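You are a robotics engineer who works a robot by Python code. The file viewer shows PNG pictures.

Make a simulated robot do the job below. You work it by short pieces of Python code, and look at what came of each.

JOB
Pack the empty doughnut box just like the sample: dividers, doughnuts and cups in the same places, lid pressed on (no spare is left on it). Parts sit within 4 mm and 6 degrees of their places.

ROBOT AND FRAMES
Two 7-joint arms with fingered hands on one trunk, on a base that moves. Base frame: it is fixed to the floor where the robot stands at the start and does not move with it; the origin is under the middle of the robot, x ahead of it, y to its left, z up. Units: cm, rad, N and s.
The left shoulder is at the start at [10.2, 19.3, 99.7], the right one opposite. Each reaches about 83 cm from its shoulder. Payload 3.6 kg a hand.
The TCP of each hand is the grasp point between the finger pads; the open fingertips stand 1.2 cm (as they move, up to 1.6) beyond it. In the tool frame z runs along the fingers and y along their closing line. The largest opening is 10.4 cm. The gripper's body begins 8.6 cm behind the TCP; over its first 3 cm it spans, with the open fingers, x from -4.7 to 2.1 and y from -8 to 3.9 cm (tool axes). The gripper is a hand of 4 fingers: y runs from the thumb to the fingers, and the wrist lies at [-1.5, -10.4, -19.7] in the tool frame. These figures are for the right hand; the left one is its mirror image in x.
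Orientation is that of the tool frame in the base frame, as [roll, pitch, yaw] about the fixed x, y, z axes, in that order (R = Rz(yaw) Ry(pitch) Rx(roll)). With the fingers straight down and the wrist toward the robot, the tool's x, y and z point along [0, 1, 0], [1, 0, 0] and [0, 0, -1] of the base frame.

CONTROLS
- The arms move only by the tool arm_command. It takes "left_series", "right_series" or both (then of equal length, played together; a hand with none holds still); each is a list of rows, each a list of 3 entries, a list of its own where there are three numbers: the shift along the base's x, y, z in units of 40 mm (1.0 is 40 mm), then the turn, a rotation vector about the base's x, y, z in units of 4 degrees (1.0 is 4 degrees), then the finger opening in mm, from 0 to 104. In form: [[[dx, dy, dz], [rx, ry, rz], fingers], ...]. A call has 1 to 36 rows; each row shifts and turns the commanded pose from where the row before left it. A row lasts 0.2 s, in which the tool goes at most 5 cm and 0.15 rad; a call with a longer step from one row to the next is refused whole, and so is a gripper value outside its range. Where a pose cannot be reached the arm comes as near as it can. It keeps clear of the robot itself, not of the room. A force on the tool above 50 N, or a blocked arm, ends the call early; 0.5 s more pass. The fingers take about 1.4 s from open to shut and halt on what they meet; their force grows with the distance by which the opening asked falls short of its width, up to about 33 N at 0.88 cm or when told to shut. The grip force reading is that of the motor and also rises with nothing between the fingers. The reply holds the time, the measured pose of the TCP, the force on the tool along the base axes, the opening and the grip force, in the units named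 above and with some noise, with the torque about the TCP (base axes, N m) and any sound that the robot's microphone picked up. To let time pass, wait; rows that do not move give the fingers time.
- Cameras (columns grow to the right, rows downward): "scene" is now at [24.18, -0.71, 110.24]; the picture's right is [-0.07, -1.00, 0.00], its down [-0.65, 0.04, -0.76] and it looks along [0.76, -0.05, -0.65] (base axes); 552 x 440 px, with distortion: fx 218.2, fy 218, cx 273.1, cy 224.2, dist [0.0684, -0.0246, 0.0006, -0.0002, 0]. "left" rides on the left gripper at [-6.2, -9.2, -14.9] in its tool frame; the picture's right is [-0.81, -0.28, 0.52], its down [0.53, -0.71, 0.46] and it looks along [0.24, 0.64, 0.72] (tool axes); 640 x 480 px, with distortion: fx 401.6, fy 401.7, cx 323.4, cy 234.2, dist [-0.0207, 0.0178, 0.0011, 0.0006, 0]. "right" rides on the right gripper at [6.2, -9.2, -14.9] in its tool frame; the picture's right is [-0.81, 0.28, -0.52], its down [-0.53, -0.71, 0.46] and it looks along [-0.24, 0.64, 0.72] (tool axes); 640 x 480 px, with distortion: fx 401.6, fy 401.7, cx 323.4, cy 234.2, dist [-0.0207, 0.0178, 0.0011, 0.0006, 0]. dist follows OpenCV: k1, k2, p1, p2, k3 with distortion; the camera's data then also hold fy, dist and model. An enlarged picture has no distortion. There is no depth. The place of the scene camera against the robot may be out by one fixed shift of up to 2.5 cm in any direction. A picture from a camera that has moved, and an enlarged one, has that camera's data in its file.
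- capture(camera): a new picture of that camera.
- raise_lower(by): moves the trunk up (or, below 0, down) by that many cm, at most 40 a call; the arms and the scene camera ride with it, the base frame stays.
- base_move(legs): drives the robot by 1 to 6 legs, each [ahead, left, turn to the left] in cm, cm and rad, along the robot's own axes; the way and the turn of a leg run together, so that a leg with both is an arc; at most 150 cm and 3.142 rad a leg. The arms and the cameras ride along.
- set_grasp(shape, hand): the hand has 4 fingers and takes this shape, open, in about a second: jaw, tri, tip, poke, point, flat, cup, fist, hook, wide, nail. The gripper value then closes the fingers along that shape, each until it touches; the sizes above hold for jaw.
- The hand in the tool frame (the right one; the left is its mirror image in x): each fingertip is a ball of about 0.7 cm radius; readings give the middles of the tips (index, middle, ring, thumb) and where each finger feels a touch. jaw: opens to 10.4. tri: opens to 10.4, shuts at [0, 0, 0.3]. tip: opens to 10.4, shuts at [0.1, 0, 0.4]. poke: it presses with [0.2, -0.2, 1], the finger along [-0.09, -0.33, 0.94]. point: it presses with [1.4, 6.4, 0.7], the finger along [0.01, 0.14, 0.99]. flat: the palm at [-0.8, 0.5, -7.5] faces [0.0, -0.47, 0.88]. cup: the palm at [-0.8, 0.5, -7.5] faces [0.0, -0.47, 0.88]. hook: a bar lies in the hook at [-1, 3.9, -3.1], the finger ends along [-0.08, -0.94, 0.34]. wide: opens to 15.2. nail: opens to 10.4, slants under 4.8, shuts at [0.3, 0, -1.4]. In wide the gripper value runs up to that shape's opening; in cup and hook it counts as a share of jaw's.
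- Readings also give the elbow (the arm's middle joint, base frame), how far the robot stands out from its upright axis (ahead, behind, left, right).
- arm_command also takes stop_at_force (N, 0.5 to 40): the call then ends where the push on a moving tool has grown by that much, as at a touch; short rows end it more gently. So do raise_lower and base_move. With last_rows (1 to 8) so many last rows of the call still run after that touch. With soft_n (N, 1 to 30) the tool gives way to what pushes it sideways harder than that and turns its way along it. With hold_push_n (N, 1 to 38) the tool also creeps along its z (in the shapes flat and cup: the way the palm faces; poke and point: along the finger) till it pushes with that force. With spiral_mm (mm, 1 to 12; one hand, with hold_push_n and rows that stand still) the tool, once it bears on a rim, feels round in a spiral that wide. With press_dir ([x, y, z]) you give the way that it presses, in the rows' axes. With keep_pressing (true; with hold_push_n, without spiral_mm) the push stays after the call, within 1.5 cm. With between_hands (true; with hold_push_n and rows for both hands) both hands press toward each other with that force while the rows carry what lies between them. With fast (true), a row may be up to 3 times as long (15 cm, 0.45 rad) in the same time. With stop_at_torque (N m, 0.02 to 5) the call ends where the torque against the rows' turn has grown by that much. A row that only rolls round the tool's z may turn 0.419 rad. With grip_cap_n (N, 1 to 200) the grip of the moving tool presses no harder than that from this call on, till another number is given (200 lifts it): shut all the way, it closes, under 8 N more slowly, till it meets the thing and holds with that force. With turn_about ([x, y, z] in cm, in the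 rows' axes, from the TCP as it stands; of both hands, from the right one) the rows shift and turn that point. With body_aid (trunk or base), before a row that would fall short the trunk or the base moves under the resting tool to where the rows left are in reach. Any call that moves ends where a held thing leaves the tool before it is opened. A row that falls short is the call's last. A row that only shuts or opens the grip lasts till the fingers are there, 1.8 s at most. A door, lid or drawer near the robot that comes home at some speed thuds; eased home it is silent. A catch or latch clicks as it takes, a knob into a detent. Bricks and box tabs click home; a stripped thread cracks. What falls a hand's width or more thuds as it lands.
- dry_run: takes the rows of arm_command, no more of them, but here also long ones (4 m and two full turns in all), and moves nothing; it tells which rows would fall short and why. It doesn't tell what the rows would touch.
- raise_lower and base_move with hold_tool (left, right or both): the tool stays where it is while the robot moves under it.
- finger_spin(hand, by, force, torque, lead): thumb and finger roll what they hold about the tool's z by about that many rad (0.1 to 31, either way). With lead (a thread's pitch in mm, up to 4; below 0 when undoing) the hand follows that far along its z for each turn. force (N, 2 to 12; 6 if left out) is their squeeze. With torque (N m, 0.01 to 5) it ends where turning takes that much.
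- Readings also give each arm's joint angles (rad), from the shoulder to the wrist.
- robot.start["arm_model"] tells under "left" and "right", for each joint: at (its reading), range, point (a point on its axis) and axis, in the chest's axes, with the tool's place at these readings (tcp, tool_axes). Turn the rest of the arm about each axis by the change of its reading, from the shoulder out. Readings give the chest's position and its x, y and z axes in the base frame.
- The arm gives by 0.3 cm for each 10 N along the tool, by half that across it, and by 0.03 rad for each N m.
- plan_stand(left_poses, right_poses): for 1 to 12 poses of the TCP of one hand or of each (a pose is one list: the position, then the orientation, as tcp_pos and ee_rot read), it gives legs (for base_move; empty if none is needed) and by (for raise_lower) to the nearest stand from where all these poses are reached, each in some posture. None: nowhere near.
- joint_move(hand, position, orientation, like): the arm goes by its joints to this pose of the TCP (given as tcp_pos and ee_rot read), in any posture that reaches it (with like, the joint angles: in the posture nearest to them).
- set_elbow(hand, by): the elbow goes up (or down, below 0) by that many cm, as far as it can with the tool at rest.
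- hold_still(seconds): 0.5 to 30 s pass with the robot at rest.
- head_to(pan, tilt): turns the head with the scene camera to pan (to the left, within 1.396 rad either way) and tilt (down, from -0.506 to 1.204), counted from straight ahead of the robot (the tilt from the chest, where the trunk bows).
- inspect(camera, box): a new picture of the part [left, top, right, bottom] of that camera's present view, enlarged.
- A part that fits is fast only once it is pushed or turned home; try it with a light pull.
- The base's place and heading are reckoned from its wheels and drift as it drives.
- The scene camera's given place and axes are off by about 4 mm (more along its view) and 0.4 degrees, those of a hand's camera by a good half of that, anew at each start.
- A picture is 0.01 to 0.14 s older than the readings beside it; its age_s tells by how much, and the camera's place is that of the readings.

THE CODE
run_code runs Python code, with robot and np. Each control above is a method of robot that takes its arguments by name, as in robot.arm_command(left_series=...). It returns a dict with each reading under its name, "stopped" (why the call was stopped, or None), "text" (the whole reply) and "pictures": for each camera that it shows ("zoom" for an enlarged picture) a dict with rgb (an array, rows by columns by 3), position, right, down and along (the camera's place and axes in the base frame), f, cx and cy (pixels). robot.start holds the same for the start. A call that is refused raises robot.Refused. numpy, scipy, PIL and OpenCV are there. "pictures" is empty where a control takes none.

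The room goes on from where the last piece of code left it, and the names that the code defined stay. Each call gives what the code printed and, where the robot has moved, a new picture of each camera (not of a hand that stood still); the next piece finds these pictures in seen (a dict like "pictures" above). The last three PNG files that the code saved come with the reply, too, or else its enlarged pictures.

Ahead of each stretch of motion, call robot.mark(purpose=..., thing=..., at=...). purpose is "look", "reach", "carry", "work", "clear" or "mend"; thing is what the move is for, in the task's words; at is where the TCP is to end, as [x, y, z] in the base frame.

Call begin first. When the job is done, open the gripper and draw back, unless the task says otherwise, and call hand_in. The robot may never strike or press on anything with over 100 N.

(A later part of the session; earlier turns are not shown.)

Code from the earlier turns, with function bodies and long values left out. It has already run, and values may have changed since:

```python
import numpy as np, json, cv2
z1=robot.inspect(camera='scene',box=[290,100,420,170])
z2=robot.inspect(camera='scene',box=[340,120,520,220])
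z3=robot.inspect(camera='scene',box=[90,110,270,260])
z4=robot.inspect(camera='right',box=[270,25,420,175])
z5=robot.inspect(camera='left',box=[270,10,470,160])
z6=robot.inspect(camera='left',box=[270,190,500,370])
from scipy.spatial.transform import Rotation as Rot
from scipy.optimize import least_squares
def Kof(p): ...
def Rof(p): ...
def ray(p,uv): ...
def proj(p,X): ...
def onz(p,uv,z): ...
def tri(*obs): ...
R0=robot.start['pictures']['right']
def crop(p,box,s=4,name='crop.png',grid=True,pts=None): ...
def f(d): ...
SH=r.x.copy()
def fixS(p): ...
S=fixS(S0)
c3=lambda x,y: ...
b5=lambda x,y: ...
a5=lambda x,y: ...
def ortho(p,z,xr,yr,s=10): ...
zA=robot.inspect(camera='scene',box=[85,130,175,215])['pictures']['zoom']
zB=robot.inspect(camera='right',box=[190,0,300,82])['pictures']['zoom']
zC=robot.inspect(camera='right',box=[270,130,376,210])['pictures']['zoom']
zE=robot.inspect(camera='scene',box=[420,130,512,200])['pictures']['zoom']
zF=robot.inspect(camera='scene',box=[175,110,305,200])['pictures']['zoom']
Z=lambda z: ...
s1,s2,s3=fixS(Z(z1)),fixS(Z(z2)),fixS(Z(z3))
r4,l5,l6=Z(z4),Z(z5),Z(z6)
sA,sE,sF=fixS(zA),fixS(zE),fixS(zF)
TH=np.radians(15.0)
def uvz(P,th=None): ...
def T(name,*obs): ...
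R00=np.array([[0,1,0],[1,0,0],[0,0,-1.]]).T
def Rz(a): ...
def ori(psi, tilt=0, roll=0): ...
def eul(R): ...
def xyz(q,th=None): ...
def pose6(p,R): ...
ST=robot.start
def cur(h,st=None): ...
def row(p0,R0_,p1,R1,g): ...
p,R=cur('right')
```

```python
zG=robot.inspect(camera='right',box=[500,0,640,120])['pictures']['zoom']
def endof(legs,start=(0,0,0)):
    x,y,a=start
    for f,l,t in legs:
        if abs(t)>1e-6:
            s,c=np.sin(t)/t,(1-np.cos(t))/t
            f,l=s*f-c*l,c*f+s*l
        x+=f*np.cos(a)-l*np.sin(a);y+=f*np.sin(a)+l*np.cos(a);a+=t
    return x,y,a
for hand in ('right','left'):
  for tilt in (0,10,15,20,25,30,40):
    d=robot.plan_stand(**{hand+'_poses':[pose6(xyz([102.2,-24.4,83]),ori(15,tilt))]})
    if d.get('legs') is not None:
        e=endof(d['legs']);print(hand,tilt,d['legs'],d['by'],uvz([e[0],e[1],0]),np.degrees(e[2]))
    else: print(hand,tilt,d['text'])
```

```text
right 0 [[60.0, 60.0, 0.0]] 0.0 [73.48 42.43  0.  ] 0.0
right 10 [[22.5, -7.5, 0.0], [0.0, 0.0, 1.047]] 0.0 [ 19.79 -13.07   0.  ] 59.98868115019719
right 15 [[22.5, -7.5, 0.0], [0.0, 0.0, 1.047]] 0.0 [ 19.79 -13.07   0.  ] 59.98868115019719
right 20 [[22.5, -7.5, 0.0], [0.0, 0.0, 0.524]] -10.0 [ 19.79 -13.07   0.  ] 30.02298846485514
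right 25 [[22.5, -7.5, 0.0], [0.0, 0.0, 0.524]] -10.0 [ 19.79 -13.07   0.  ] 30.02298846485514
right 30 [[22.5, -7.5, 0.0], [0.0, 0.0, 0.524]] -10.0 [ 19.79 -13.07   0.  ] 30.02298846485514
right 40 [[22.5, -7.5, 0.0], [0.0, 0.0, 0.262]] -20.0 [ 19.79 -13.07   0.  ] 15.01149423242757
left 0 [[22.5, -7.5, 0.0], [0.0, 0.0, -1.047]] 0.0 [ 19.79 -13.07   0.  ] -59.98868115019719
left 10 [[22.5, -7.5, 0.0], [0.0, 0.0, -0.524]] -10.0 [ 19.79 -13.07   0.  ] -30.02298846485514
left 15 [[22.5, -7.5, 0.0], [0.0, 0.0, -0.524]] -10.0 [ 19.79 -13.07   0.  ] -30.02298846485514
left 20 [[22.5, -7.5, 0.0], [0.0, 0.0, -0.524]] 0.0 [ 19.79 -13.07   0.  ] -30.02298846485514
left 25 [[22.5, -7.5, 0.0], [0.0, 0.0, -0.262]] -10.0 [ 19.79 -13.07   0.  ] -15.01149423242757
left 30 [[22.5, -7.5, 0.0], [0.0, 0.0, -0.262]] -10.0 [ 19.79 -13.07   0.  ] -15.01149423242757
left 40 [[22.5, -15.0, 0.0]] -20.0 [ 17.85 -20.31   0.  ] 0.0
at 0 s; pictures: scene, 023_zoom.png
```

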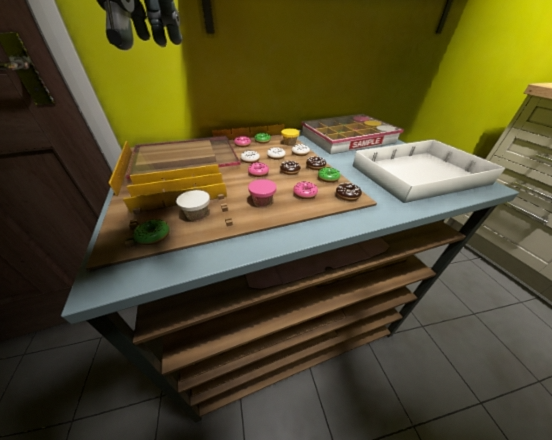

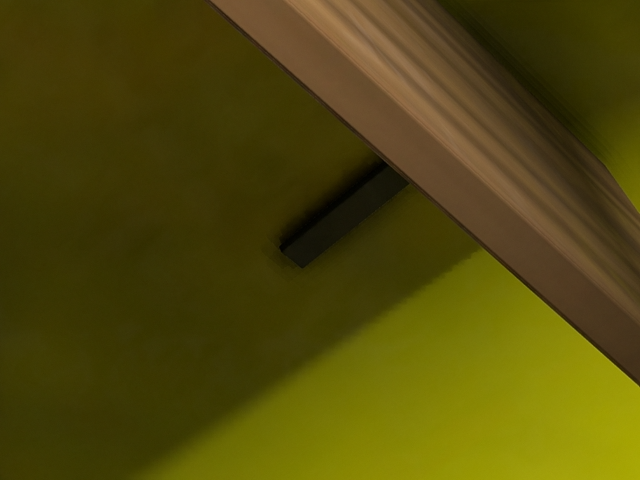

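```python
o=uvz(zG['position'])
for uv in [(432,0),(600,155)]:
    v=uvz(ray(zG,uv));print('back',o+v*(106-o[0])/v[0])
for uv in [(280,0),(640,335),(208,0),(640,385)]:
    v=uvz(ray(zG,uv));print('front',uv,v[2]/v[0],[ (o+v*(u-o[0])/v[0]).round(1) for u in (80,85)])
AM=robot.start['arm_model']
def fk(h,q,allp=False):
    m=AM[h];R=np.eye(3);t=np.zeros(3);pts=[]
    for i in range(7):
        a=np.array(m['axis'][i]);a/=np.linalg.norm(a);p=np.array(m['point'][i])
        pts.append(R@p+t)
        Ri=Rot.from_rotvec(a*(q[i]-m['at'][i])).as_matrix()
        t=R@(p-Ri@p)+t;R=R@Ri
    P=R@np.array(m['tcp'])+t;RR=R@np.array(m['tool_axes']).T
    return (P,RR,np.array(pts)) if allp else (P,RR)
CP=np.array(robot.start['chest position']);CA=np.array(robot.start['chest axes']).T
for h in ('left','right'):
    P,RR,pts=fk(h,robot.start[h+'_joint angles'],True);print(CP+CA@P,CA@RR);print(CP+pts@CA.T)
def ik(h,P,R,q0=None,cp=CP,ca=CA,n=1,margin=0.03):
    Pc=ca.T@(np.array(P)-cp);Rc=ca.T@R
    lo=np.array(AM[h]['range'])[:,0]+margin;hi=np.array(AM[h]['range'])[:,1]-margin
    q0=np.array(AM[h]['at'] if q0 is None else q0);best=None
    rng=np.random.default_rng(0)
    for k in range(n):
        qs=np.clip(q0,lo+1e-3,hi-1e-3) if k==0 else rng.uniform(lo,hi)
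        def f(q):
            p,r=fk(h,q);return np.r_[p-Pc,30*Rot.from_matrix(r@Rc.T).as_rotvec(),0.01*(q-qs)]
        s=least_squares(f,qs,bounds=(lo,hi),max_nfev=60)
        e=np.linalg.norm(s.fun[:6])
        if best is None or e<best[0]-0.02: best=(e,s.x)
        if e<0.05:break
    return best
for tilt in (0,10,20,30,40):
    for x in range(76,100,2):
        e,q=ik('right',[x,-19.3,83],ori(0,tilt),n=2)
        if e>0.2: break
        ql=q
    print(tilt,x-2,ql)
```

```text
back [106.   -90.58 119.82]
back [ 106.   -105.11  120.1 ]
front (280, 0) -0.1391988053948552 [array([ 80. , -67.4, 119.6]), array([ 85. , -70.7, 118.9])]
front (640, 335) -0.140396050889091 [array([ 80. , -90.3, 119.5]), array([ 85. , -95.7, 118.8])]
front (208, 0) -0.16130360362165605 [array([ 80. , -65.5, 118.3]), array([ 85. , -68.6, 117.5])]
front (640, 385) -0.16052569663692223 [array([ 80. , -92.8, 118.4]), array([ 85. , -98.3, 117.6])]
[ 50.67   9.22 107.94] [[-0.  1.  0.]
 [ 1.  0.  0.]
 [ 0.  0. -1.]]
[[ 10.14  12.45  99.73]
 [ 10.14  19.25  99.73]
 [ 17.76  24.09 102.24]
 [ 36.23  33.27 109.97]
 [ 39.18  26.73 116.44]
 [ 40.22  10.71 127.67]
 [ 43.53  10.72 123.27]]
[ 39.21 -28.98 112.57] [[ 0.  1.  0.]
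 [ 1. -0. -0.]
 [-0.  0. -1.]]
[[ 10.14 -12.47  99.73]
 [ 10.14 -19.27  99.73]
 [ 12.91 -27.9  102.07]
 [ 20.46 -47.01 110.02]
 [ 23.92 -43.18 118.2 ]
 [ 28.74 -30.46 132.28]
 [ 32.05 -30.47 127.88]]
0 80 [ 2.27  0.27 -1.5   0.52 -1.8   1.01 -2.85]
10 84 [ 2.24  0.18 -1.49  0.32 -1.79  0.79 -2.94]
20 86 [ 2.2   0.29 -1.54  0.55 -1.99  0.61 -2.67]
30 88 [ 2.14  0.3  -1.53  0.58 -2.28  0.43 -2.42]
40 74 [ 2.14  0.3  -1.53  0.58 -2.28  0.43 -2.42]
at 0 s; pictures: none, as the robot has not moved
```

```python
def vdry(h,stand,poses,show=True):
    p,R=cur(h);rows=[]
    for q,Rn in poses:
        pn=np.array([q[0]-stand[0],q[1]-stand[1],q[2]])
        rows.append(row(p,R,pn,Rn,30));p,R=pn,Rn
    try:
        t=robot.dry_run(**{h+'_series':rows})['text'].split('\n')[0]
    except robot.Refused as e: t='REF '+str(e)
    return t
for st in [(18,-5),(18,-31)]:
    print('stand',st)
    for hd,ro in [(-90,0),(-90,15),(-90,-15),(90,0),(90,15),(90,-15)]:
        print('L leftdiv',hd,ro,ori(hd,0,ro)[:,2],vdry('left',st,[((75,10,92),ori(hd,0,ro)),((87,13.2,83),ori(hd,0,ro))]))
    for h in ('left','right'):
      for t in (10,20):
        print(h,'fardiv',t,vdry(h,st,[((80,-24.4,92),ori(0,t)),((102.2,-24.4,83),ori(0,t))]))
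```

```text
stand (18, -5)
L leftdiv -90 0 [ 0.  0. -1.] left hand would fall short: row 2 (row 2: the arm is stretched; short by 1.0 cm and 0.0 rad; the last pose is in reach with the trunk moved by -5.0 cm; with body_aid the robot looks for a place from which the rows are in reach)
L leftdiv -90 15 [ 0.26  0.   -0.97] every row is in reach
L leftdiv -90 -15 [-0.26 -0.   -0.97] left hand would fall short: row 2 (row 2: the arm is stretched; short by 7.6 cm and 0.0 rad; no clear posture reaches the last pose from here; it does with the base 10.0 cm ahead and 0.0 to the left and the trunk moved by -15.0; it does with the tool turned by [0.0, -0.524, 0.0] rad about the base axes; with body_aid the robot looks for a place from which the rows are in reach)
L leftdiv 90 0 [ 0.  0. -1.] every row is in reach
L leftdiv 90 15 [-0.26  0.   -0.97] left hand would fall short: row 2 (row 2: the arm is stretched; short by 4.6 cm and 0.0 rad; no clear posture reaches the last pose from here; it does with the base 10.0 cm ahead and 0.0 to the left; it does with the tool turned by [0.0, -0.524, 0.0] rad about the base axes; with body_aid the robot looks for a place from which the rows are in reach)
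L leftdiv 90 -15 [ 0.26 -0.   -0.97] every row is in reach
left fardiv 10 left hand would fall short: row 2 (row 2: the arm would meet the robot's body; short by 16.6 cm and 0.0 rad; no clear posture reaches the last pose from here; it does with the base 20.0 cm ahead and 0.0 to the left; with body_aid the robot looks for a place from which the rows are in reach)
left fardiv 20 left hand would fall short: row 2 (row 2: the arm would meet the robot's body; short by 13.1 cm and 0.0 rad; no clear posture reaches the last pose from here; it does with the base 20.0 cm ahead and 0.0 to the left; with body_aid the robot looks for a place from which the rows are in reach)
right fardiv 10 every row is in reach
right fardiv 20 every row is in reach
stand (18, -31)
L leftdiv -90 0 [ 0.  0. -1.] left hand would fall short: row 2 (row 2: joint 6 at its end (1 is at the shoulder); short by 13.8 cm and 0.0 rad; no clear posture reaches the last pose from here; it does with the base 20.0 cm ahead and 0.0 to the left; with body_aid the robot looks for a place from which the rows are in reach)
L leftdiv -90 15 [ 0.26  0.   -0.97] left hand would fall short: row 2 (row 2: the arm is stretched; short by 7.5 cm and 0.0 rad; no clear posture reaches the last pose from here; it does with the base 7.1 cm ahead and 7.1 to the left; it does with the tool turned by [0.349, -0.367, 0.087] rad about the base axes; with body_aid the robot looks for a place from which the rows are in reach)
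L leftdiv -90 -15 [-0.26 -0.   -0.97] left hand would fall short: row 1, 2 (row 1: joint 6 at its end (1 is at the shoulder); short by 3.8 cm and 0.157 rad; no clear posture reaches the last pose from here; it does with the base 14.1 cm ahead and 14.1 to the left; with body_aid the robot looks for a place from which the rows are in reach)
L leftdiv 90 0 [ 0.  0. -1.] every row is in reach
L leftdiv 90 15 [-0.26  0.   -0.97] left hand would fall short: row 2 (row 2: the arm is stretched; short by 5.1 cm and 0.0 rad; no clear posture reaches the last pose from here; it does with the base 10.0 cm ahead and 0.0 to the left; it does with the tool turned by [0.349, -0.367, -0.087] rad about the base axes; with body_aid the robot looks for a place from which the rows are in reach)
L leftdiv 90 -15 [ 0.26 -0.   -0.97] every row is in reach
left fardiv 10 left hand would fall short: row 2 (row 2: the arm is stretched; short by 1.1 cm and 0.0 rad; the last pose is in reach with the trunk moved by -5.0 cm; with body_aid the robot looks for a place from which the rows are in reach)
left fardiv 20 every row is in reach
right fardiv 10 right hand would fall short: row 1, 2 (row 1: the arm would meet the other arm; short by 0.6 cm and 0.0 rad; no clear posture reaches the last pose from here; it does with the base 10.0 cm ahead and 0.0 to the left; with body_aid the robot looks for a place from which the rows are in reach)
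right fardiv 20 right hand would fall short: row 1, 2 (row 1: the arm would meet the other arm; short by 1.0 cm and 0.0 rad; the last pose is in reach with the trunk moved by -10.0 cm; with body_aid the robot looks for a place from which the rows are in reach)
at 0 s; pictures: scene
```

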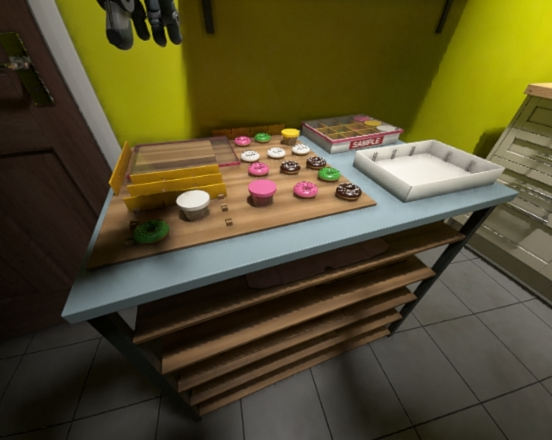

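```python
PARK={'left':(np.array([42,30,98.]),ori(-15)),'right':(np.array([42,-30,98.]),ori(15))}
def vdry2(stand,left=None,right=None):
    n=max(len(left or []),len(right or []));ser={}
    for h,poses in (('left',left),('right',right)):
        p,R=cur(h);pn,Rn=PARK[h];rows=[row(p,R,pn,Rn,30)];p,R=pn,Rn
        for i in range(n):
            if poses:
                q,Rn=poses[i];pn=np.array([q[0]-stand[0],q[1]-stand[1],q[2]])
            rows.append(row(p,R,pn,Rn,30));p,R=pn,Rn
        ser[h+'_series']=rows
    try:
        t=robot.dry_run(**ser)['text'];t=' | '.join(l[:150] for l in t.split('\n') if 'fingertips' not in l)
    except robot.Refused as e: t='REF '+str(e)
    return t
for st in [(18,-31),(18,-38)]:
    print('stand',st)
    print('L long',vdry2(st,left=[((75,10,92),ori(90)),((87,13.2,83),ori(90)),((70,0,92),ori(60)),((66,-30,92),ori(0)),((64.7,-59.5,90),ori(0)),((64.7,-59.5,82.5),ori(0))]))
    print('L long near',vdry2(st,left=[((66,-30,92),ori(0)),((58.2,-59.5,90),ori(0)),((58.2,-59.5,82.5),ori(0))]))
    for v in (-53,-66):
        print('L short',v,vdry2(st,left=[((71,0,90),ori(0)),((71,0,83),ori(0)),((71,0,90),ori(0)),((66,-30,92),ori(-45)),((61.5,v,90),ori(-90)),((61.5,v,82.5),ori(-90))]))
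    print('R long',vdry2(st,right=[((80,-24.4,90),ori(0,20)),((102.2,-24.4,83),ori(0,20)),((80,-30,90),ori(0,20)),((64.7,-59.5,90),ori(0,20)),((64.7,-59.5,82.5),ori(0,20))]))
    print('lid',vdry2(st,left=[((80,12,90),ori(0)),((90,11.5,82),ori(0)),((90,11.5,90),ori(0)),((61.5,-45.5,90),ori(0)),((61.5,-45.5,83.5),ori(0))],right=[((80,-16.5,90),ori(0)),((90,-16.5,82),ori(0)),((90,-16.5,90),ori(0)),((61.5,-73.5,90),ori(0)),((61.5,-73.5,83.5),ori(0))]))
```

```text
stand (18, -31)
L long left hand would fall short: row 6, 7 (row 6: joint 2 at its end (1 is at the shoulder); short by 2.5 cm and 0.0 rad; no clear posture reaches the last
L long near left hand would fall short: row 3, 4 (row 3: the arm would meet the robot's body; short by 4.1 cm and 0.0 rad; no clear posture reaches the last pose 
L short -53 every row is in reach
L short -66 left hand would fall short: row 6, 7 (row 6: the arm would meet the robot's body; short by 2.6 cm and 0.052 rad; no clear posture reaches the last pos
R long right hand would fall short: row 3, 5, 6 (row 3: the arm is stretched; short by 2.3 cm and 0.0 rad; the last pose is in reach with the trunk moved by 
lid right hand would fall short: row 3, 4 (row 3: the arm would meet the robot's body; short by 1.2 cm and 0.0 rad; another posture of the arm reaches the
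stand (18, -38)
L long left hand would fall short: row 3 (row 3: the arm is stretched; short by 1.3 cm and 0.0 rad; another posture of the arm reaches the last pose; with bo
L long near every row is in reach
L short -53 every row is in reach
L short -66 every row is in reach
R long right hand would fall short: row 3, 4, 5, 6 (row 3: the arm would meet the robot's body; short by 6.6 cm and 0.0 rad; the last pose is in reach with t
lid left hand would fall short: row 4 (row 4: the arm is stretched; short by 8.2 cm and 0.0 rad; another posture of the arm reaches the last pose; with bo | right hand would fall short: row 2, 3, 4, 5 (row 2: the arm would meet the robot's body; short by 0.5 cm and 0.0 rad; another posture of the arm reach
at 0 s; pictures: scene
```

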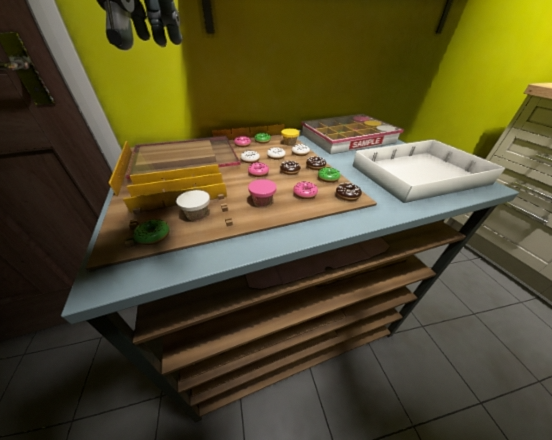

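```python
import time
def short(t):
    if 'every row' in t: return ' . '
    for k,c in (('stretched',' S '),("robot's body",' B '),('other arm',' O '),('joint 1',' 1 '),('joint 2',' 2 '),('joint 3',' 3 '),('joint 4',' 4 '),('joint 5',' 5 '),('joint 6',' 6 '),('joint 7',' 7 ')):
        if k in t: return c
    return ' ? '
PARK={'left':(np.array([42,35,98.]),ori(-15)),'right':(np.array([42,-35,98.]),ori(15))}
t0=time.time()
for hd,tl in ((0,0),(45,0),(0,12)):
    print('heading',hd,'tilt',tl,' y=',list(range(10,-41,-10)))
    for x in (80,70,55,45,40,35):
        print(x,''.join(short(vdry2((0,0),right=[((55,-20,90),ori(hd,tl)),((x,y,83),ori(hd,tl))])) for y in range(10,-41,-10)))
        if time.time()-t0>150: break
print(time.time()-t0)
```

```text
heading 0 tilt 0  y= [10, 0, -10, -20, -30, -40]
80  S  S  .  .  7  7 
70  .  .  .  .  .  . 
55  .  .  .  .  .  . 
45  .  .  .  .  .  . 
40  .  .  4  4  4  . 
35  .  4  4  4  4  . 
heading 45 tilt 0  y= [10, 0, -10, -20, -30, -40]
80  7  7  7  7  7  7 
70  7  7  7  7  7  7 
55  7  7  7  7  7  7 
45  7  7  7  7  7  7 
40  7  7  7  7  7  7 
35  7  7  7  7  7  7 
heading 0 tilt 12  y= [10, 0, -10, -20, -30, -40]
80  S  .  .  .  .  7 
70  .  .  .  .  .  . 
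55  .  .  .  .  .  . 
45  .  .  4  4  4  . 
40  .  4  4  4  4  . 
35  B  4  4  4  4  4 
44.15669012069702
at 0 s; pictures: scene
```

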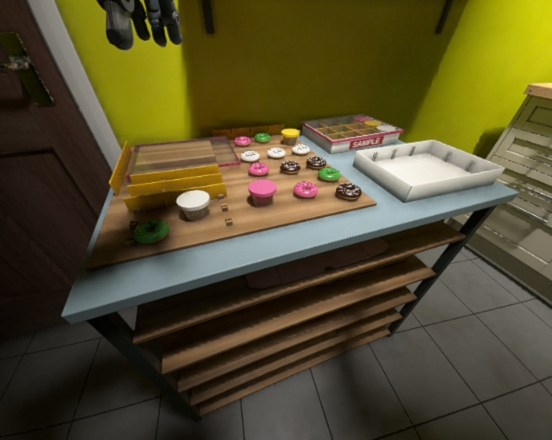

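```python
PARK={'left':(np.array([42,42,98.]),ori(15)),'right':(np.array([48,-30,98.]),ori(0))}
def via(seq,z=90):
    out=[]
    for q,R in seq:
        out+= [((q[0],q[1],z),R),(q,R),((q[0],q[1],z),R)]
    return out
for st in [(18,20),(18,26)]:
  for ro in (0,10):
    print(st,ro,vdry2(st,right=[((75,10,92),ori(-90,0,ro)),((86,13.2,88),ori(-90,0,ro)),((86,13.2,83),ori(-90,0,ro))]))
for st in [(18,-10),(18,-15)]:
    print('stand',st)
    print('long',vdry2(st,right=via([((64.7,-59.5,82.5),ori(0))])+[((80,-24.4,90),ori(0,12))]+via([((102.2,-24.4,83),ori(0,12))],87)+[((80,-24.4,90),ori(0,12))]+via([((58.2,-59.5,82.5),ori(0,12))])))
    print('short',vdry2(st,right=via([((66,0,83),ori(0)),((61.5,-66,82.5),ori(-90)),((76,0,83),ori(0)),((61.5,-53,82.5),ori(-90))])))
    print('don1',vdry2(st,right=via([((57.5,5.5,81.3),ori(0)),((55,-49.8,84),ori(-45)),((61,-2.3,83.5),ori(0)),((55,-69,84),ori(-45))])))
    print('don2',vdry2(st,right=via([((97,-20,81.3),ori(0,3)),((68,-49.8,84),ori(-45,3)),((58,-35.7,81.3),ori(-45)),((68,-69,84),ori(-45))],88)))
    print('lid',vdry2(st,left=[((80,12,90),ori(0)),((90,11.5,82),ori(0)),((88,11.5,88),ori(0)),((70,11.5,90),ori(0))],right=[((80,-16.5,90),ori(0)),((90,-16.5,82),ori(0)),((88,-16.5,88),ori(0)),((70,-16.5,90),ori(0))]))
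```

```text
(18, 20) 0 right hand would fall short: row 3, 4 (row 3: the arm is stretched; short by 1.3 cm and 0.0 rad; the last pose is in reach with the trunk moved by -5.
(18, 20) 10 every row is in reach
(18, 26) 0 every row is in reach
(18, 26) 10 every row is in reach
stand (18, -10)
long right hand would fall short: row 2, 3, 4, 10, 11, 12 (row 2: joint 7 at its end (1 is at the shoulder); short by 1.0 cm and 0.0 rad; another posture o
short right hand would fall short: row 11, 13 (row 11: joint 1, 6 at its end (1 is at the shoulder); short by 5.0 cm and 0.14 rad; another posture of the ar
don1 right hand would fall short: row 5, 6, 7, 8, 11 (row 5: joint 4 at its end (1 is at the shoulder); short by 31.2 cm and 0.436 rad; another posture of 
don2 right hand would fall short: row 8, 9, 10 (row 8: joint 4, 6 at its end (1 is at the shoulder); short by 2.2 cm and 0.0 rad; another posture of the ar
lid every row is in reach
stand (18, -15)
long every row is in reach
short right hand would fall short: row 5, 7, 11, 13 (row 5: joint 1, 6 at its end (1 is at the shoulder); short by 5.9 cm and 0.14 rad; another posture of t
don1 right hand would fall short: row 5, 6, 7, 8, 11, 12, 13 (row 5: joint 4 at its end (1 is at the shoulder); short by 25.3 cm and 0.367 rad; another pos
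don2 right hand would fall short: row 8, 9, 10 (row 8: joint 4, 6 at its end (1 is at the shoulder); short by 1.6 cm and 0.0 rad; another posture of the ar
lid every row is in reach
at 0 s; pictures: scene
```

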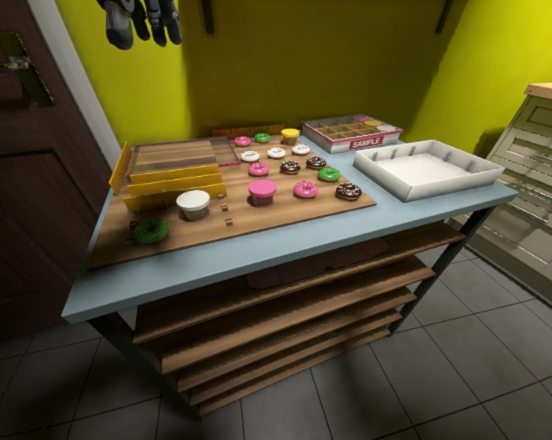

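```python
PARK={'left':(np.array([48,30,98.]),ori(0)),'right':(np.array([42,-50,100.]),ori(-15))}
t0=time.time()
ys=list(range(60,-31,-10))
for hd in (0,-45,-90):
    print('heading',hd,' y=',ys)
    for x in (55,45,37):
        print(x,''.join(short(vdry2((0,0),left=[((55,20,90),ori(hd)),((x,y,90),ori(hd)),((x,y,83),ori(hd))])) for y in ys))
print(time.time()-t0)
```

```text
heading 0  y= [60, 50, 40, 30, 20, 10, 0, -10, -20, -30]
55  .  .  .  .  .  .  .  .  .  B 
45  .  .  .  .  .  .  .  .  .  2 
37  .  .  .  4  4  4  .  .  .  2 
heading -45  y= [60, 50, 40, 30, 20, 10, 0, -10, -20, -30]
55  S  .  .  .  .  .  .  .  .  B 
45  .  .  .  .  .  .  .  .  .  . 
37  .  .  .  .  4  4  4  .  .  . 
heading -90  y= [60, 50, 40, 30, 20, 10, 0, -10, -20, -30]
55  6  6  .  .  .  .  .  .  .  B 
45  6  .  .  .  .  .  .  .  .  . 
37  1  .  .  .  .  .  .  .  .  . 
34.67765736579895
at 0 s; pictures: scene
```

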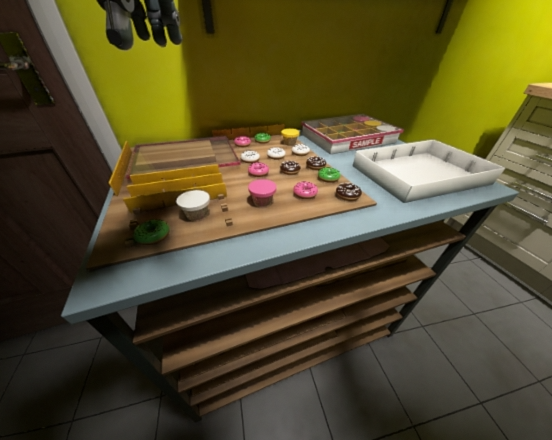

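```python
PARK={'left':(np.array([55,40,96.]),ori(45)),'right':(np.array([40,-50,112.]),ori(-15))}
for st in [(18,-40),(18,-42)]:
    print('stand',st)
    for ro in (-10,-15):
        print('long1',ro,vdry2(st,left=via([((86,13.2,83),ori(90,0,ro))],88)+[((72,-10,90),ori(45,0,ro))]+via([((64.7,-58.5,82.5),ori(0,0,ro))])))
    for t in (10,15):
        print('long2',t,vdry2(st,left=[((80,-24.4,90),ori(0,t))]+via([((102.2,-24.4,83),ori(0,t))],87)+[((80,-24.4,90),ori(0,t))]+via([((58.2,-59.5,82.5),ori(0,t))])))
    print('short',vdry2(st,left=via([((66,0,83),ori(0)),((61.5,-66,82.5),ori(-90)),((76,0,83),ori(0)),((61.5,-53,82.5),ori(-90))])))
    print('don1',vdry2(st,left=via([((57.5,5.5,81.3),ori(0)),((55,-49.8,84),ori(-45)),((61,-2.3,83.5),ori(0)),((55,-69,84),ori(-45))])))
    print('don2',vdry2(st,left=via([((97,-20,81.3),ori(0,3)),((68,-49.8,84),ori(-45,3)),((58,-35.7,81.3),ori(-45)),((68,-69,84),ori(-45))],88)))
print('cabinet',uvz(onz(S,[(465,243),(552,305)],0)))
```

```text
stand (18, -40)
long1 -10 right hand would fall short: row 1, 2, 3, 4, 5, 6, 7, 8 (row 1: joint 1, 6 at its end (1 is at the shoulder); short by 17.1 cm and 0.227 rad; another 
long1 -15 right hand would fall short: row 1, 2, 3, 4, 5, 6, 7, 8 (row 1: joint 1, 6 at its end (1 is at the shoulder); short by 17.1 cm and 0.227 rad; another 
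long2 10 right hand would fall short: row 1, 2, 3, 4, 5, 6, 7, 8, 9 (row 1: joint 1, 6 at its end (1 is at the shoulder); short by 17.1 cm and 0.227 rad; anoth
long2 15 right hand would fall short: row 1, 2, 3, 4, 5, 6, 7, 8, 9 (row 1: joint 1, 6 at its end (1 is at the shoulder); short by 17.1 cm and 0.227 rad; anoth
short right hand would fall short: row 1, 2, 3, 4, 5, 6, 7, 8, 9, 10, 11, 12, 13 (row 1: joint 1, 6 at its end (1 is at the shoulder); short by 17.1 cm and 
don1 left hand would fall short: row 5, 6, 7, 8, 11 (row 5: joint 4 at its end (1 is at the shoulder); short by 35.9 cm and 0.506 rad; another posture of t | right hand would fall short: row 1, 2, 3, 4, 5, 6, 7, 8, 9, 10, 11, 12, 13 (row 1: joint 1, 6 at its end (1 is at the shoulder); short by 17.1 cm and 
don2 right hand would fall short: row 1, 2, 3, 4, 5, 6, 7, 8, 9, 10, 11, 12, 13 (row 1: joint 1, 6 at its end (1 is at the shoulder); short by 17.1 cm and 
stand (18, -42)
long1 -10 right hand would fall short: row 1, 2, 3, 4, 5, 6, 7, 8 (row 1: joint 1, 6 at its end (1 is at the shoulder); short by 17.1 cm and 0.227 rad; another 
long1 -15 right hand would fall short: row 1, 2, 3, 4, 5, 6, 7, 8 (row 1: joint 1, 6 at its end (1 is at the shoulder); short by 17.1 cm and 0.227 rad; another 
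long2 10 right hand would fall short: row 1, 2, 3, 4, 5, 6, 7, 8, 9 (row 1: joint 1, 6 at its end (1 is at the shoulder); short by 17.1 cm and 0.227 rad; anoth
long2 15 right hand would fall short: row 1, 2, 3, 4, 5, 6, 7, 8, 9 (row 1: joint 1, 6 at its end (1 is at the shoulder); short by 17.1 cm and 0.227 rad; anoth
short right hand would fall short: row 1, 2, 3, 4, 5, 6, 7, 8, 9, 10, 11, 12, 13 (row 1: joint 1, 6 at its end (1 is at the shoulder); short by 17.1 cm and 
don1 left hand would fall short: row 5, 6, 7, 8, 11 (row 5: joint 4 at its end (1 is at the shoulder); short by 33.5 cm and 0.471 rad; another posture of t | right hand would fall short: row 1, 2, 3, 4, 5, 6, 7, 8, 9, 10, 11, 12, 13 (row 1: joint 1, 6 at its end (1 is at the shoulder); short by 17.1 cm and 
don2 right hand would fall short: row 1, 2, 3, 4, 5, 6, 7, 8, 9, 10, 11, 12, 13 (row 1: joint 1, 6 at its end (1 is at the shoulder); short by 17.1 cm and 
cabinet [[  82.61 -162.76    0.  ]
 [  35.39 -162.58    0.  ]]
at 0 s; pictures: scene
```

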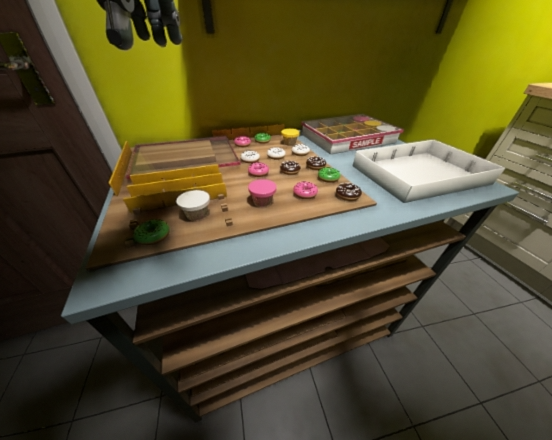

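```python
campos={};camR={}
for h in ('left','right'):
    p,R=cur(h);pic=robot.start['pictures'][h]
    campos[h]=R.T@(pic['position']-p);camR[h]=Rof(pic)@R
    print(h,campos[h],camR[h])
def vcam(h,p,R):
    q=dict(robot.start['pictures'][h]);M=camR[h]@R.T
    q.update(position=p+R@campos[h],right=M[0],down=M[1],along=M[2]);return q
boxc=np.array([[x,y,z] for x in (33.5,53.8) for y in (-5.5,-31.8) for z in (80,84)])
poly=np.array([(0,0),(640,0),(640,125),(430,125),(400,150),(320,205),(335,300),(310,360),(245,450),(245,480),(0,480)],np.float32)
q0=np.array(robot.start['right_joint angles'])
lo=np.array(AM['right']['range'])[:,0]+0.12;hi=np.array(AM['right']['range'])[:,1]-0.12
def evalq(q):
    P,RR,pts=fk('right',q,True);P=CP+CA@P;RR=CA@RR;pts=CP+pts@CA.T
    c=vcam('right',P,RR);uv=proj(c,boxc)
    d=np.array([cv2.pointPolygonTest(poly,(float(u),float(v)),True) for u,v in uv])
    tips=P+np.array([[0.6,7,0.3],[-3.5,7,0],[0,-6.8,0.2],[8,-9.2,-14.9],[2,4,-8]])@RR.T
    return P,RR,pts,c,uv,d,tips
def cost(q):
    P,RR,pts,c,uv,d,tips=evalq(q)
    dist=np.linalg.norm(c['position']-[43.5,-18.5,82])
    return np.r_[np.minimum(d-12,0)*0.1,np.maximum(tips[:,1]+42,0)*2,np.minimum(tips[:,2]-92,0)*2,dist*0.12,(c['position'][0]-43)*0.1,(q-q0)*0.6,np.maximum(pts[3:,1]+42,0)*2]
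res=[]
rng=np.random.default_rng(1)
for k in range(12):
    qs=np.clip(q0+rng.normal(0,0.5,7)*(k>0),lo+.01,hi-.01)
    s=least_squares(cost,qs,bounds=(lo,hi),diff_step=1e-3,max_nfev=80);res.append((s.cost,s.x))
res.sort(key=lambda a:a[0])
for cst,q in res[:5]:
    P,RR,pts,c,uv,d,tips=evalq(q);print(round(cst,1),q,'tcp',P,'z',RR[:,2],'cam',c['position'],'elb',pts[3],d.min(),uv.mean(0))
```

```text
left [ -5.87  -9.35 -14.96] [[-0.81 -0.28  0.52]
 [ 0.53 -0.71  0.46]
 [ 0.24  0.65  0.72]]
right [  6.07  -9.23 -15.07] [[-0.81  0.27 -0.52]
 [-0.53 -0.71  0.46]
 [-0.24  0.65  0.72]]
14.6 [ 2.67  1.49 -1.52  1.37 -1.04  1.89 -2.55] tcp [ 41.04 -42.32  97.9 ] z [-0.41  0.68 -0.61] cam [ 42.39 -47.76 115.72] elb [ 15.09 -50.12 102.17] 10.659482955932617 [152.59 256.7 ]
14.6 [ 2.67  1.49 -1.52  1.37 -1.04  1.89 -2.55] tcp [ 41.05 -42.32  97.9 ] z [-0.41  0.68 -0.61] cam [ 42.4  -47.76 115.72] elb [ 15.1  -50.12 102.18] 10.658409118652344 [152.58 256.79]
14.6 [ 2.67  1.49 -1.52  1.37 -1.04  1.89 -2.55] tcp [ 41.05 -42.32  97.9 ] z [-0.41  0.68 -0.61] cam [ 42.4  -47.76 115.72] elb [ 15.1  -50.12 102.17] 10.6605806350708 [152.59 256.77]
14.6 [ 2.66  1.49 -1.51  1.37 -1.04  1.89 -2.55] tcp [ 41.06 -42.32  97.9 ] z [-0.41  0.68 -0.61] cam [ 42.4  -47.77 115.72] elb [ 15.1  -50.12 102.15] 10.657740592956543 [152.6  257.09]
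14.6 [ 2.63  1.49 -1.48  1.37 -1.04  1.89 -2.55] tcp [ 41.03 -42.33  97.9 ] z [-0.41  0.68 -0.61] cam [ 42.31 -47.79 115.72] elb [ 15.05 -50.13 102.05] 10.584661483764648 [152.67 257.63]
at 0 s; pictures: none, as the robot has not moved
```

```python
from scipy.spatial.transform import Slerp
RT=Rz(TH)   # table frame -> base frame
LOG=[]
def upd(r):
    global ST
    if 'left_tcp_pos' in r:
        ST=dict(ST);ST.update({k:v for k,v in r.items() if k!='pictures'})
    return r
def tcur(h):
    p,R=cur(h);return RT.T@p,RT.T@R
def tpic(p,cam):
    q=dict(p);pos=np.array(p['position'],float)
    if cam=='scene':
        a=ST['robot x, y, heading'][2];pos=pos+Rz(a)@SH
    q['position']=RT.T@pos
    for k in ('right','down','along'): q[k]=RT.T@np.array(p[k],float)
    q['cam']=cam;q['tool']=tcur(cam) if cam!='scene' else None
    return q
def plan(p0,R0_,g0,wps,v=3.6,w=0.13,rad=4.0,ease=2.0,nmin=1):
    # wps: (pos,R,grip[,corner radius]); rounded corners, eased speed. returns poses per row
    P=[np.array(p0,float)]+[np.array(a[0],float) for a in wps]
    Rs=[R0_]+[a[1] for a in wps];G=[g0]+[a[2] for a in wps]
    rr=[0]+[(a[3] if len(a)>3 else rad) for a in wps]
    n=len(P);sl=Slerp(np.arange(n),Rot.from_matrix(np.array(Rs)))
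    L=[np.linalg.norm(P[i+1]-P[i]) for i in range(n-1)]
    ts=np.linspace(0,n-1,(n-1)*200+1);pts=[]
    for t in ts:
        i=min(int(t),n-2);p=P[i]+(t-i)*(P[i+1]-P[i])
        j=int(round(t))
        if 0<j<n-1 and L[j-1]>1e-6 and L[j]>1e-6:
            a=min(0.5,rr[j]/L[j-1]);b=min(0.5,rr[j]/L[j])
            if a>0 and -a<t-j<b:
                s=0.5+0.5*((t-j)/a if t<j else (t-j)/b)
                A=P[j]+a*(P[j-1]-P[j]);B=P[j]+b*(P[j+1]-P[j])
                p=(1-s)**2*A+2*s*(1-s)*P[j]+s*s*B
        pts.append(p)
    pts=np.array(pts);rots=sl(ts);gs=np.interp(ts,np.arange(n),G)
    dc=np.maximum(np.linalg.norm(np.diff(pts,axis=0),axis=1)/v,(rots[1:]*rots[:-1].inv()).magnitude()/w)+1e-9
    c=np.r_[0,np.cumsum(dc)];C=c[-1]
    N=max(nmin,int(np.ceil(C+ease))) if C>0.25 else max(nmin,1)
    k=np.arange(N)+0.5;sp=np.minimum(1,np.minimum(k,N-k)/max(ease,1e-6));s=np.cumsum(sp)/sp.sum()*C
    t=np.clip(np.interp(s,c,ts),0,n-1)
    return [(np.array([np.interp(a,ts,pts[:,i]) for i in range(3)]),sl(a).as_matrix(),float(np.interp(a,ts,gs))) for a in t]
def rows_of(p0,R0_,poses):
    out=[];p,R=p0,R0_
    for pn,Rn,g in poses:
        out.append(row(RT@p,RT@R,RT@pn,RT@Rn,min(104,max(0,g))));p,R=pn,Rn
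    return out
GR={'left':104.,'right':104.}
def series(left=None,right=None,**kw):
    ser={};N=1
    for _ in range(2):
        for h,w in (('left',left),('right',right)):
            if w:
                p,R=tcur(h);ps=plan(p,R,GR[h],w,nmin=max(N,kw.get('nmin',1)),**{k:v for k,v in kw.items() if k!='nmin'});N=max(N,len(ps));ser[h+'_series']=rows_of(p,R,ps)
    return ser
def hpr(R):
    y=R[:,1];psi=np.degrees(np.arctan2(y[1],y[0]))
    e=Rot.from_matrix(R@R00.T).as_euler('ZXY',degrees=True)
    return np.array([e[0],-e[2],e[1]])
def status(r=None,hs=('left',)):
    if r is not None and r.get('stopped'): print('STOPPED',r['stopped'])
    if r is not None:
        ex=[l for l in r['text'].split('\n') if not any(l.startswith(k) for k in ('left_','right_','time','trunk','robot x','stands','chest','head'))]
        if ex: print('>>',' | '.join(ex))
    for h in hs:
        p,R=tcur(h);print(h,'t',ST['time'],'p',p,'hd/tilt/roll',hpr(R),'F',RT.T@np.array(ST[h+'_wrist_force']),'M',RT.T@np.array(ST[h+'_moment']),'w',ST[h+'_grip_width'],'gf',ST[h+'_finger_force'])
def dry(ser):
    t=robot.dry_run(**ser)['text'];return ' | '.join(l[:260] for l in t.split('\n') if 'fingertips' not in l)
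def cmd(ser,**kw):
    r=upd(robot.arm_command(**ser,**kw))
    for k,v in ser.items(): GR[k.split('_')[0]]=v[-1][2]
    return r
def go(left=None,right=None,opts={},check=True,**kw):
    ser=series(left,right,**kw)
    n=len(list(ser.values())[0]);assert n<=36,n
    if check:
        t=dry(ser)
        if 'every row is in reach' not in t: raise RuntimeError(t)
    r=cmd(ser,**opts);status(r,[h for h,w in (('left',left),('right',right)) if w]);return r
def mark(purpose,thing,at): robot.mark(purpose=purpose,thing=thing,at=[float(a) for a in RT@np.array(at,float)])
Pp,Rp,*_=evalq(res[0][1]);Pp=Pp+[0,-1.5,0]
wl=[(RT.T@np.array([60,46,96.]),RT.T@ori(75,0,-10),40)];wr=[(RT.T@Pp,RT.T@Rp,40)]
ser=series(wl,wr);print(len(ser['left_series']),dry(ser))
PARK={'left':(np.array([60,46,96.]),ori(75,0,-10)),'right':(Pp,Rp)}
st=(18,-41)
print('long1',vdry2(st,left=via([((86,13.2,83),ori(90,0,-12))],88)+[((72,-10,90),ori(45,0,-12))]+via([((64.7,-58.5,82.5),ori(0,0,-12))])))
mid=[((70,-35,90),ori(-30))]
print('don1',vdry2(st,left=via([((57.5,5.5,81.3),ori(0))])+mid+via([((55,-49.8,84),ori(-45))])+mid+via([((61,-2.3,83.5),ori(0))])+mid+via([((55,-69,84),ori(-45))])))
print('don2',vdry2(st,left=via([((97,-20,81.3),ori(0,3)),((68,-49.8,84),ori(-45,3)),((58,-35.7,81.3),ori(-45)),((68,-69,84),ori(-45))],88)))
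```

```text
14 every row is in reach
long1 every row is in reach
don1 every row is in reach
don2 every row is in reach
at 0 s; pictures: scene
```

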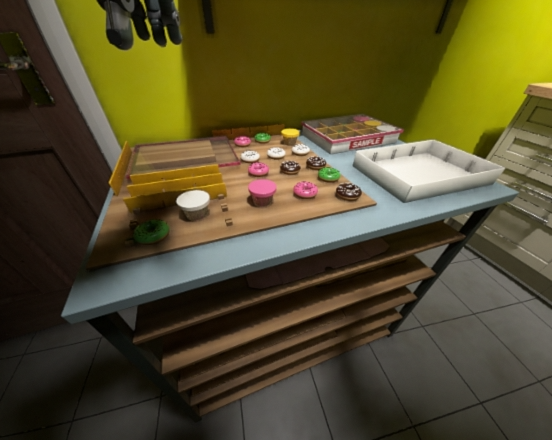

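```python
mark('reach','left long divider',[78,5,96])
go(wl,wr)
tgt=RT@np.array([18,-41,0.]);x0,y0,a0=ST['robot x, y, heading']
def leg_to(u,v,hd):
    x0,y0,a0=ST['robot x, y, heading'];tg=RT@np.array([u,v,0.])
    d=Rz(-a0)@(tg-[x0,y0,0]);t=TH+np.radians(hd)-a0
    if abs(t)>1e-4:
        s,c=np.sin(t)/t,(1-np.cos(t))/t;f,l=np.linalg.solve([[s,-c],[c,s]],d[:2])
    else: f,l=d[:2]
    return [float(f),float(l),float(t)]
lg=leg_to(18,-41,0);print(lg)
r=upd(robot.base_move(legs=[lg]));print(r['text']);status(r,('left','right'))
```

```text
>> left joints allow a turn about the tool's z of: [2.443, -1.047] | right joints allow a turn about the tool's z of: [0.175, -0.349]
left t 3.3 p [69.9  29.02 95.66] hd/tilt/roll [ 59.95  -0.09 -10.08] F [-0.62  0.37 -0.8 ] M [ 0.01 -0.01  0.  ] w 3.59 gf 0.1
right t 3.3 p [ 28.29 -52.87  98.01] hd/tilt/roll [-44.78 -44.09  32.37] F [-0.28  0.49  0.6 ] M [-0.04  0.04 -0.01] w 3.75 gf 0.1
[23.230042121484086, -38.42187722961529, 0.2627993877991494]
time: 7.5
left_tcp_pos: [75.11, 24.65, 95.72]
left_ee_rot: [3.141, 0.174, 3.131]
left_wrist_force: [0.5, 0.3, 1.1]
left_moment: [0.01, 0.01, 0.02]
left_grip_width: 3.7
left_finger_force: 0.1
left_shape: jaw
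left_fingertips: [[-0.63, 2.68, 0.35], [1.02, 2.64, 0.31], [2.7, 2.79, 0.02], [0.0, -2.79, 0.33]]
left_joint angles: [2.429, 1.075, -1.358, 1.47, 0.939, -1.833, 1.553]
left_elbow: [43.48, 15.5, 103.56]
right_tcp_pos: [79.25, -67.18, 97.96]
right_ee_rot: [-2.376, -0.563, 1.306]
right_wrist_force: [0.7, 0.3, 0.4]
right_moment: [-0.02, 0.04, 0.01]
right_grip_width: 3.96
right_finger_force: 0.0
right_shape: jaw
right_fingertips: [[0.63, 2.67, 0.4], [-1.15, 2.71, 0.46], [-2.7, 2.89, -0.06], [0.04, -2.84, 0.28]]
right_joint angles: [2.447, 1.473, -1.271, 1.302, -1.079, 1.932, -2.594]
right_elbow: [56.3, -79.62, 101.92]
trunk travel left (down, up): [-22.6, 31.0]
robot x, y, heading: [28.72, -34.92, 0.255]
stands out: [62.5, 29.4, 52.7, 65.2]
chest position: [36.87, -32.93, 101.05]
chest axes: [[0.7627, 0.1968, -0.6161], [-0.2498, 0.9683, 0.0002], [0.5966, 0.1537, 0.7877]]
head pan, tilt: [-0.068, 0.707]
left t 7.5 p [78.93  4.37 95.72] hd/tilt/roll [74.39  0.03 -9.97] F [0.56 0.16 1.1 ] M [0.01 0.01 0.02] w 3.7 gf 0.1
right t 7.5 p [ 59.16 -85.4   97.96] hd/tilt/roll [-30.17 -43.87  32.26] F [0.75 0.11 0.4 ] M [-0.01  0.04  0.01] w 3.96 gf 0.0
at 7 s; pictures: scene, right, left
```

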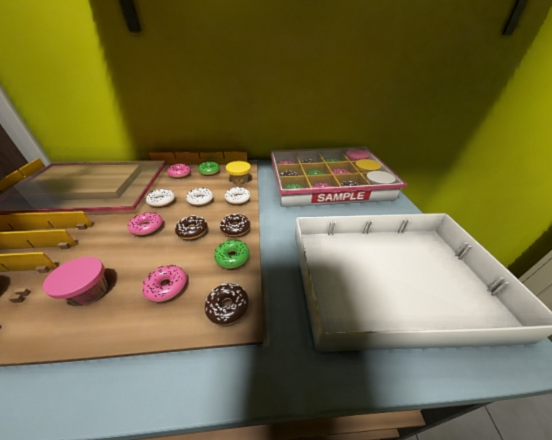

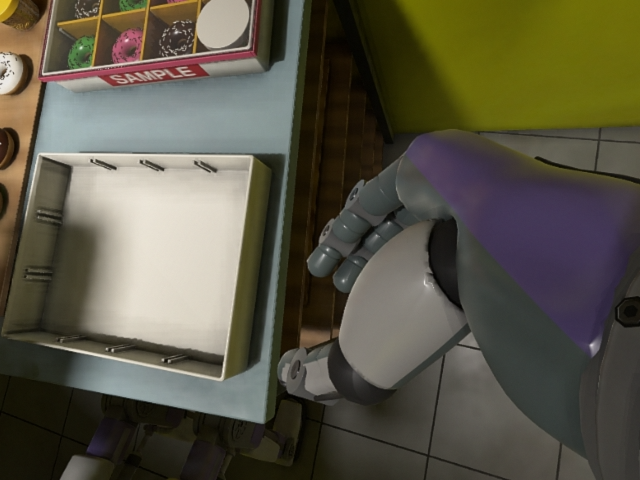

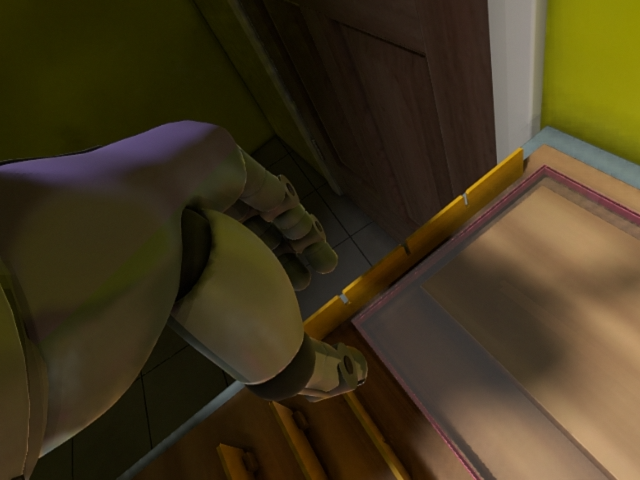

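```python
def snap(cam):
    r=upd(robot.capture(camera=cam));return tpic(r['pictures'][cam],cam)
def zoom(cam,box):
    r=upd(robot.inspect(camera=cam,box=[int(round(b)) for b in box]));return tpic(r['pictures']['zoom'],cam)
V1={k:tpic(v,k) for k,v in seen.items()}
for h in ('left','right'):
    p,R=V1[h]['tool'];print(h,R.T@(V1[h]['position']-p));print(Rof(V1[h])@R)
ra=zoom('right',[0,195,128,291]);rb=zoom('right',[75,110,235,230]);rc=zoom('right',[45,290,205,410])
```

```text
left [ -6.19  -9.24 -15.04]
[[-0.81 -0.28  0.52]
 [ 0.53 -0.71  0.45]
 [ 0.24  0.64  0.73]]
right [  6.09  -9.22 -15.02]
[[-0.81  0.28 -0.52]
 [-0.53 -0.71  0.46]
 [-0.24  0.65  0.73]]
at 7 s; pictures: 312_zoom.png, 313_zoom.png, 314_zoom.png
```

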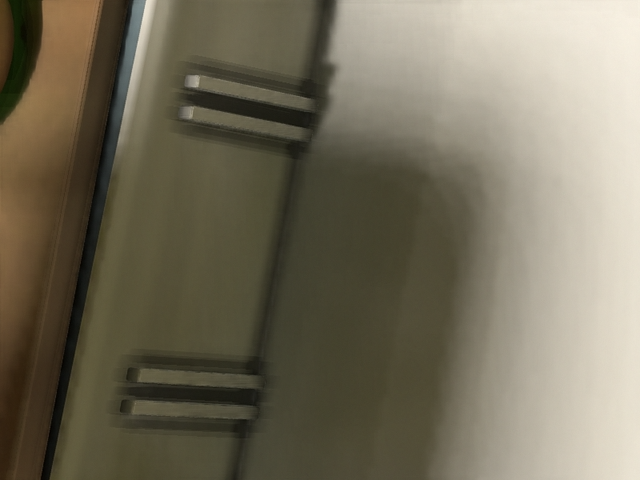

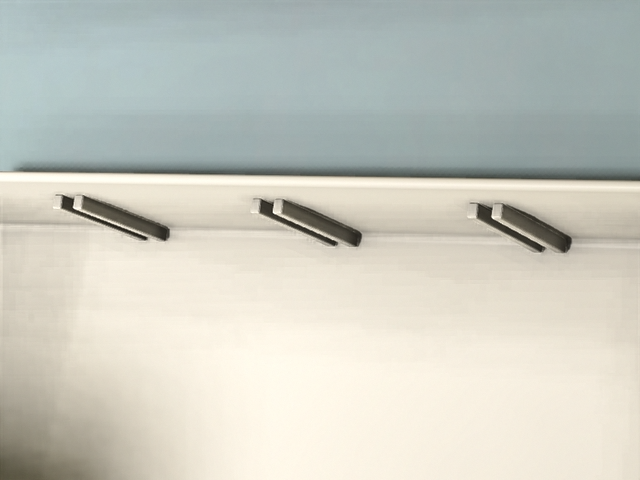

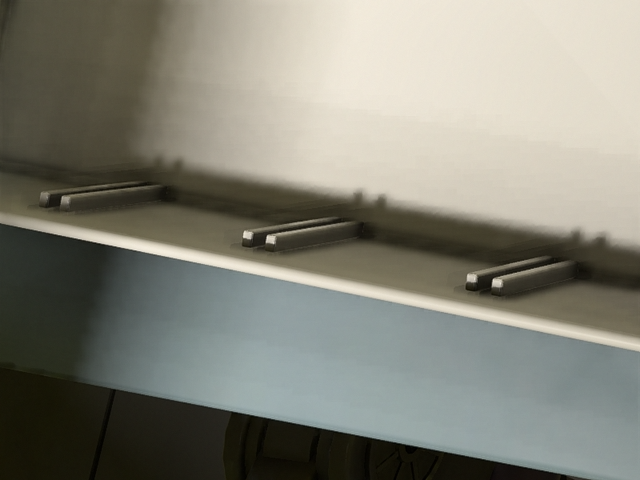

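```python
np.set_printoptions(precision=3,suppress=True,linewidth=170)
for i in range(5):
    r=robot.capture(camera='left');p=r['pictures']['left'];print(list(r.keys()) if i==0 else '',p['position'],p['along'],p['right'])
print(r['text'])
for i in range(5):
    r=upd(robot.hold_still(seconds=0.5)) if i<0 else None
print(ST['left_tcp_pos'],ST['left_ee_rot'],ST['chest position'])
cp=np.array(ST['chest position']);ca=np.array(ST['chest axes']).T
for h in ('left','right'):
    P,RR=fk(h,ST[h+'_joint angles']);P=cp+ca@P;RR=ca@RR
    pic=seen[h];print(h,P,ST[h+'_tcp_pos'],RR.T@(pic['position']-P),eul(RR),ST[h+'_ee_rot']);print(Rof(pic)@RR)
```

```text
['stopped', 'text', 'taken', 'pictures'] [ 78.51  15.36 111.6 ] [-0.108  0.645 -0.757] [ 0.885 -0.285 -0.369]
 [ 78.51  15.36 111.6 ] [-0.108  0.645 -0.757] [ 0.885 -0.285 -0.369]
 [ 78.51  15.36 111.6 ] [-0.108  0.645 -0.757] [ 0.885 -0.285 -0.369]
 [ 78.51  15.36 111.6 ] [-0.108  0.645 -0.757] [ 0.885 -0.285 -0.369]
 [ 78.51  15.36 111.6 ] [-0.108  0.645 -0.757] [ 0.885 -0.285 -0.369]
taken
[75.11, 24.65, 95.72] [3.141, 0.174, 3.131] [36.87, -32.93, 101.05]
left [75.106 24.494 95.723] [75.11, 24.65, 95.72] [ -6.179  -9.113 -15.029] [-3.141  0.173  3.131] [3.141, 0.174, 3.131]
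[[-0.811 -0.275  0.516]
 [ 0.532 -0.714  0.456]
 [ 0.243  0.644  0.725]]
right [ 79.264 -67.263  97.96 ] [79.25, -67.18, 97.96] [  6.184  -9.197 -14.966] [-2.377 -0.565  1.306] [-2.376, -0.563, 1.306]
[[-0.811  0.276 -0.516]
 [-0.532 -0.713  0.456]
 [-0.242  0.644  0.726]]
at 7 s; pictures: none, as the robot has not moved
```

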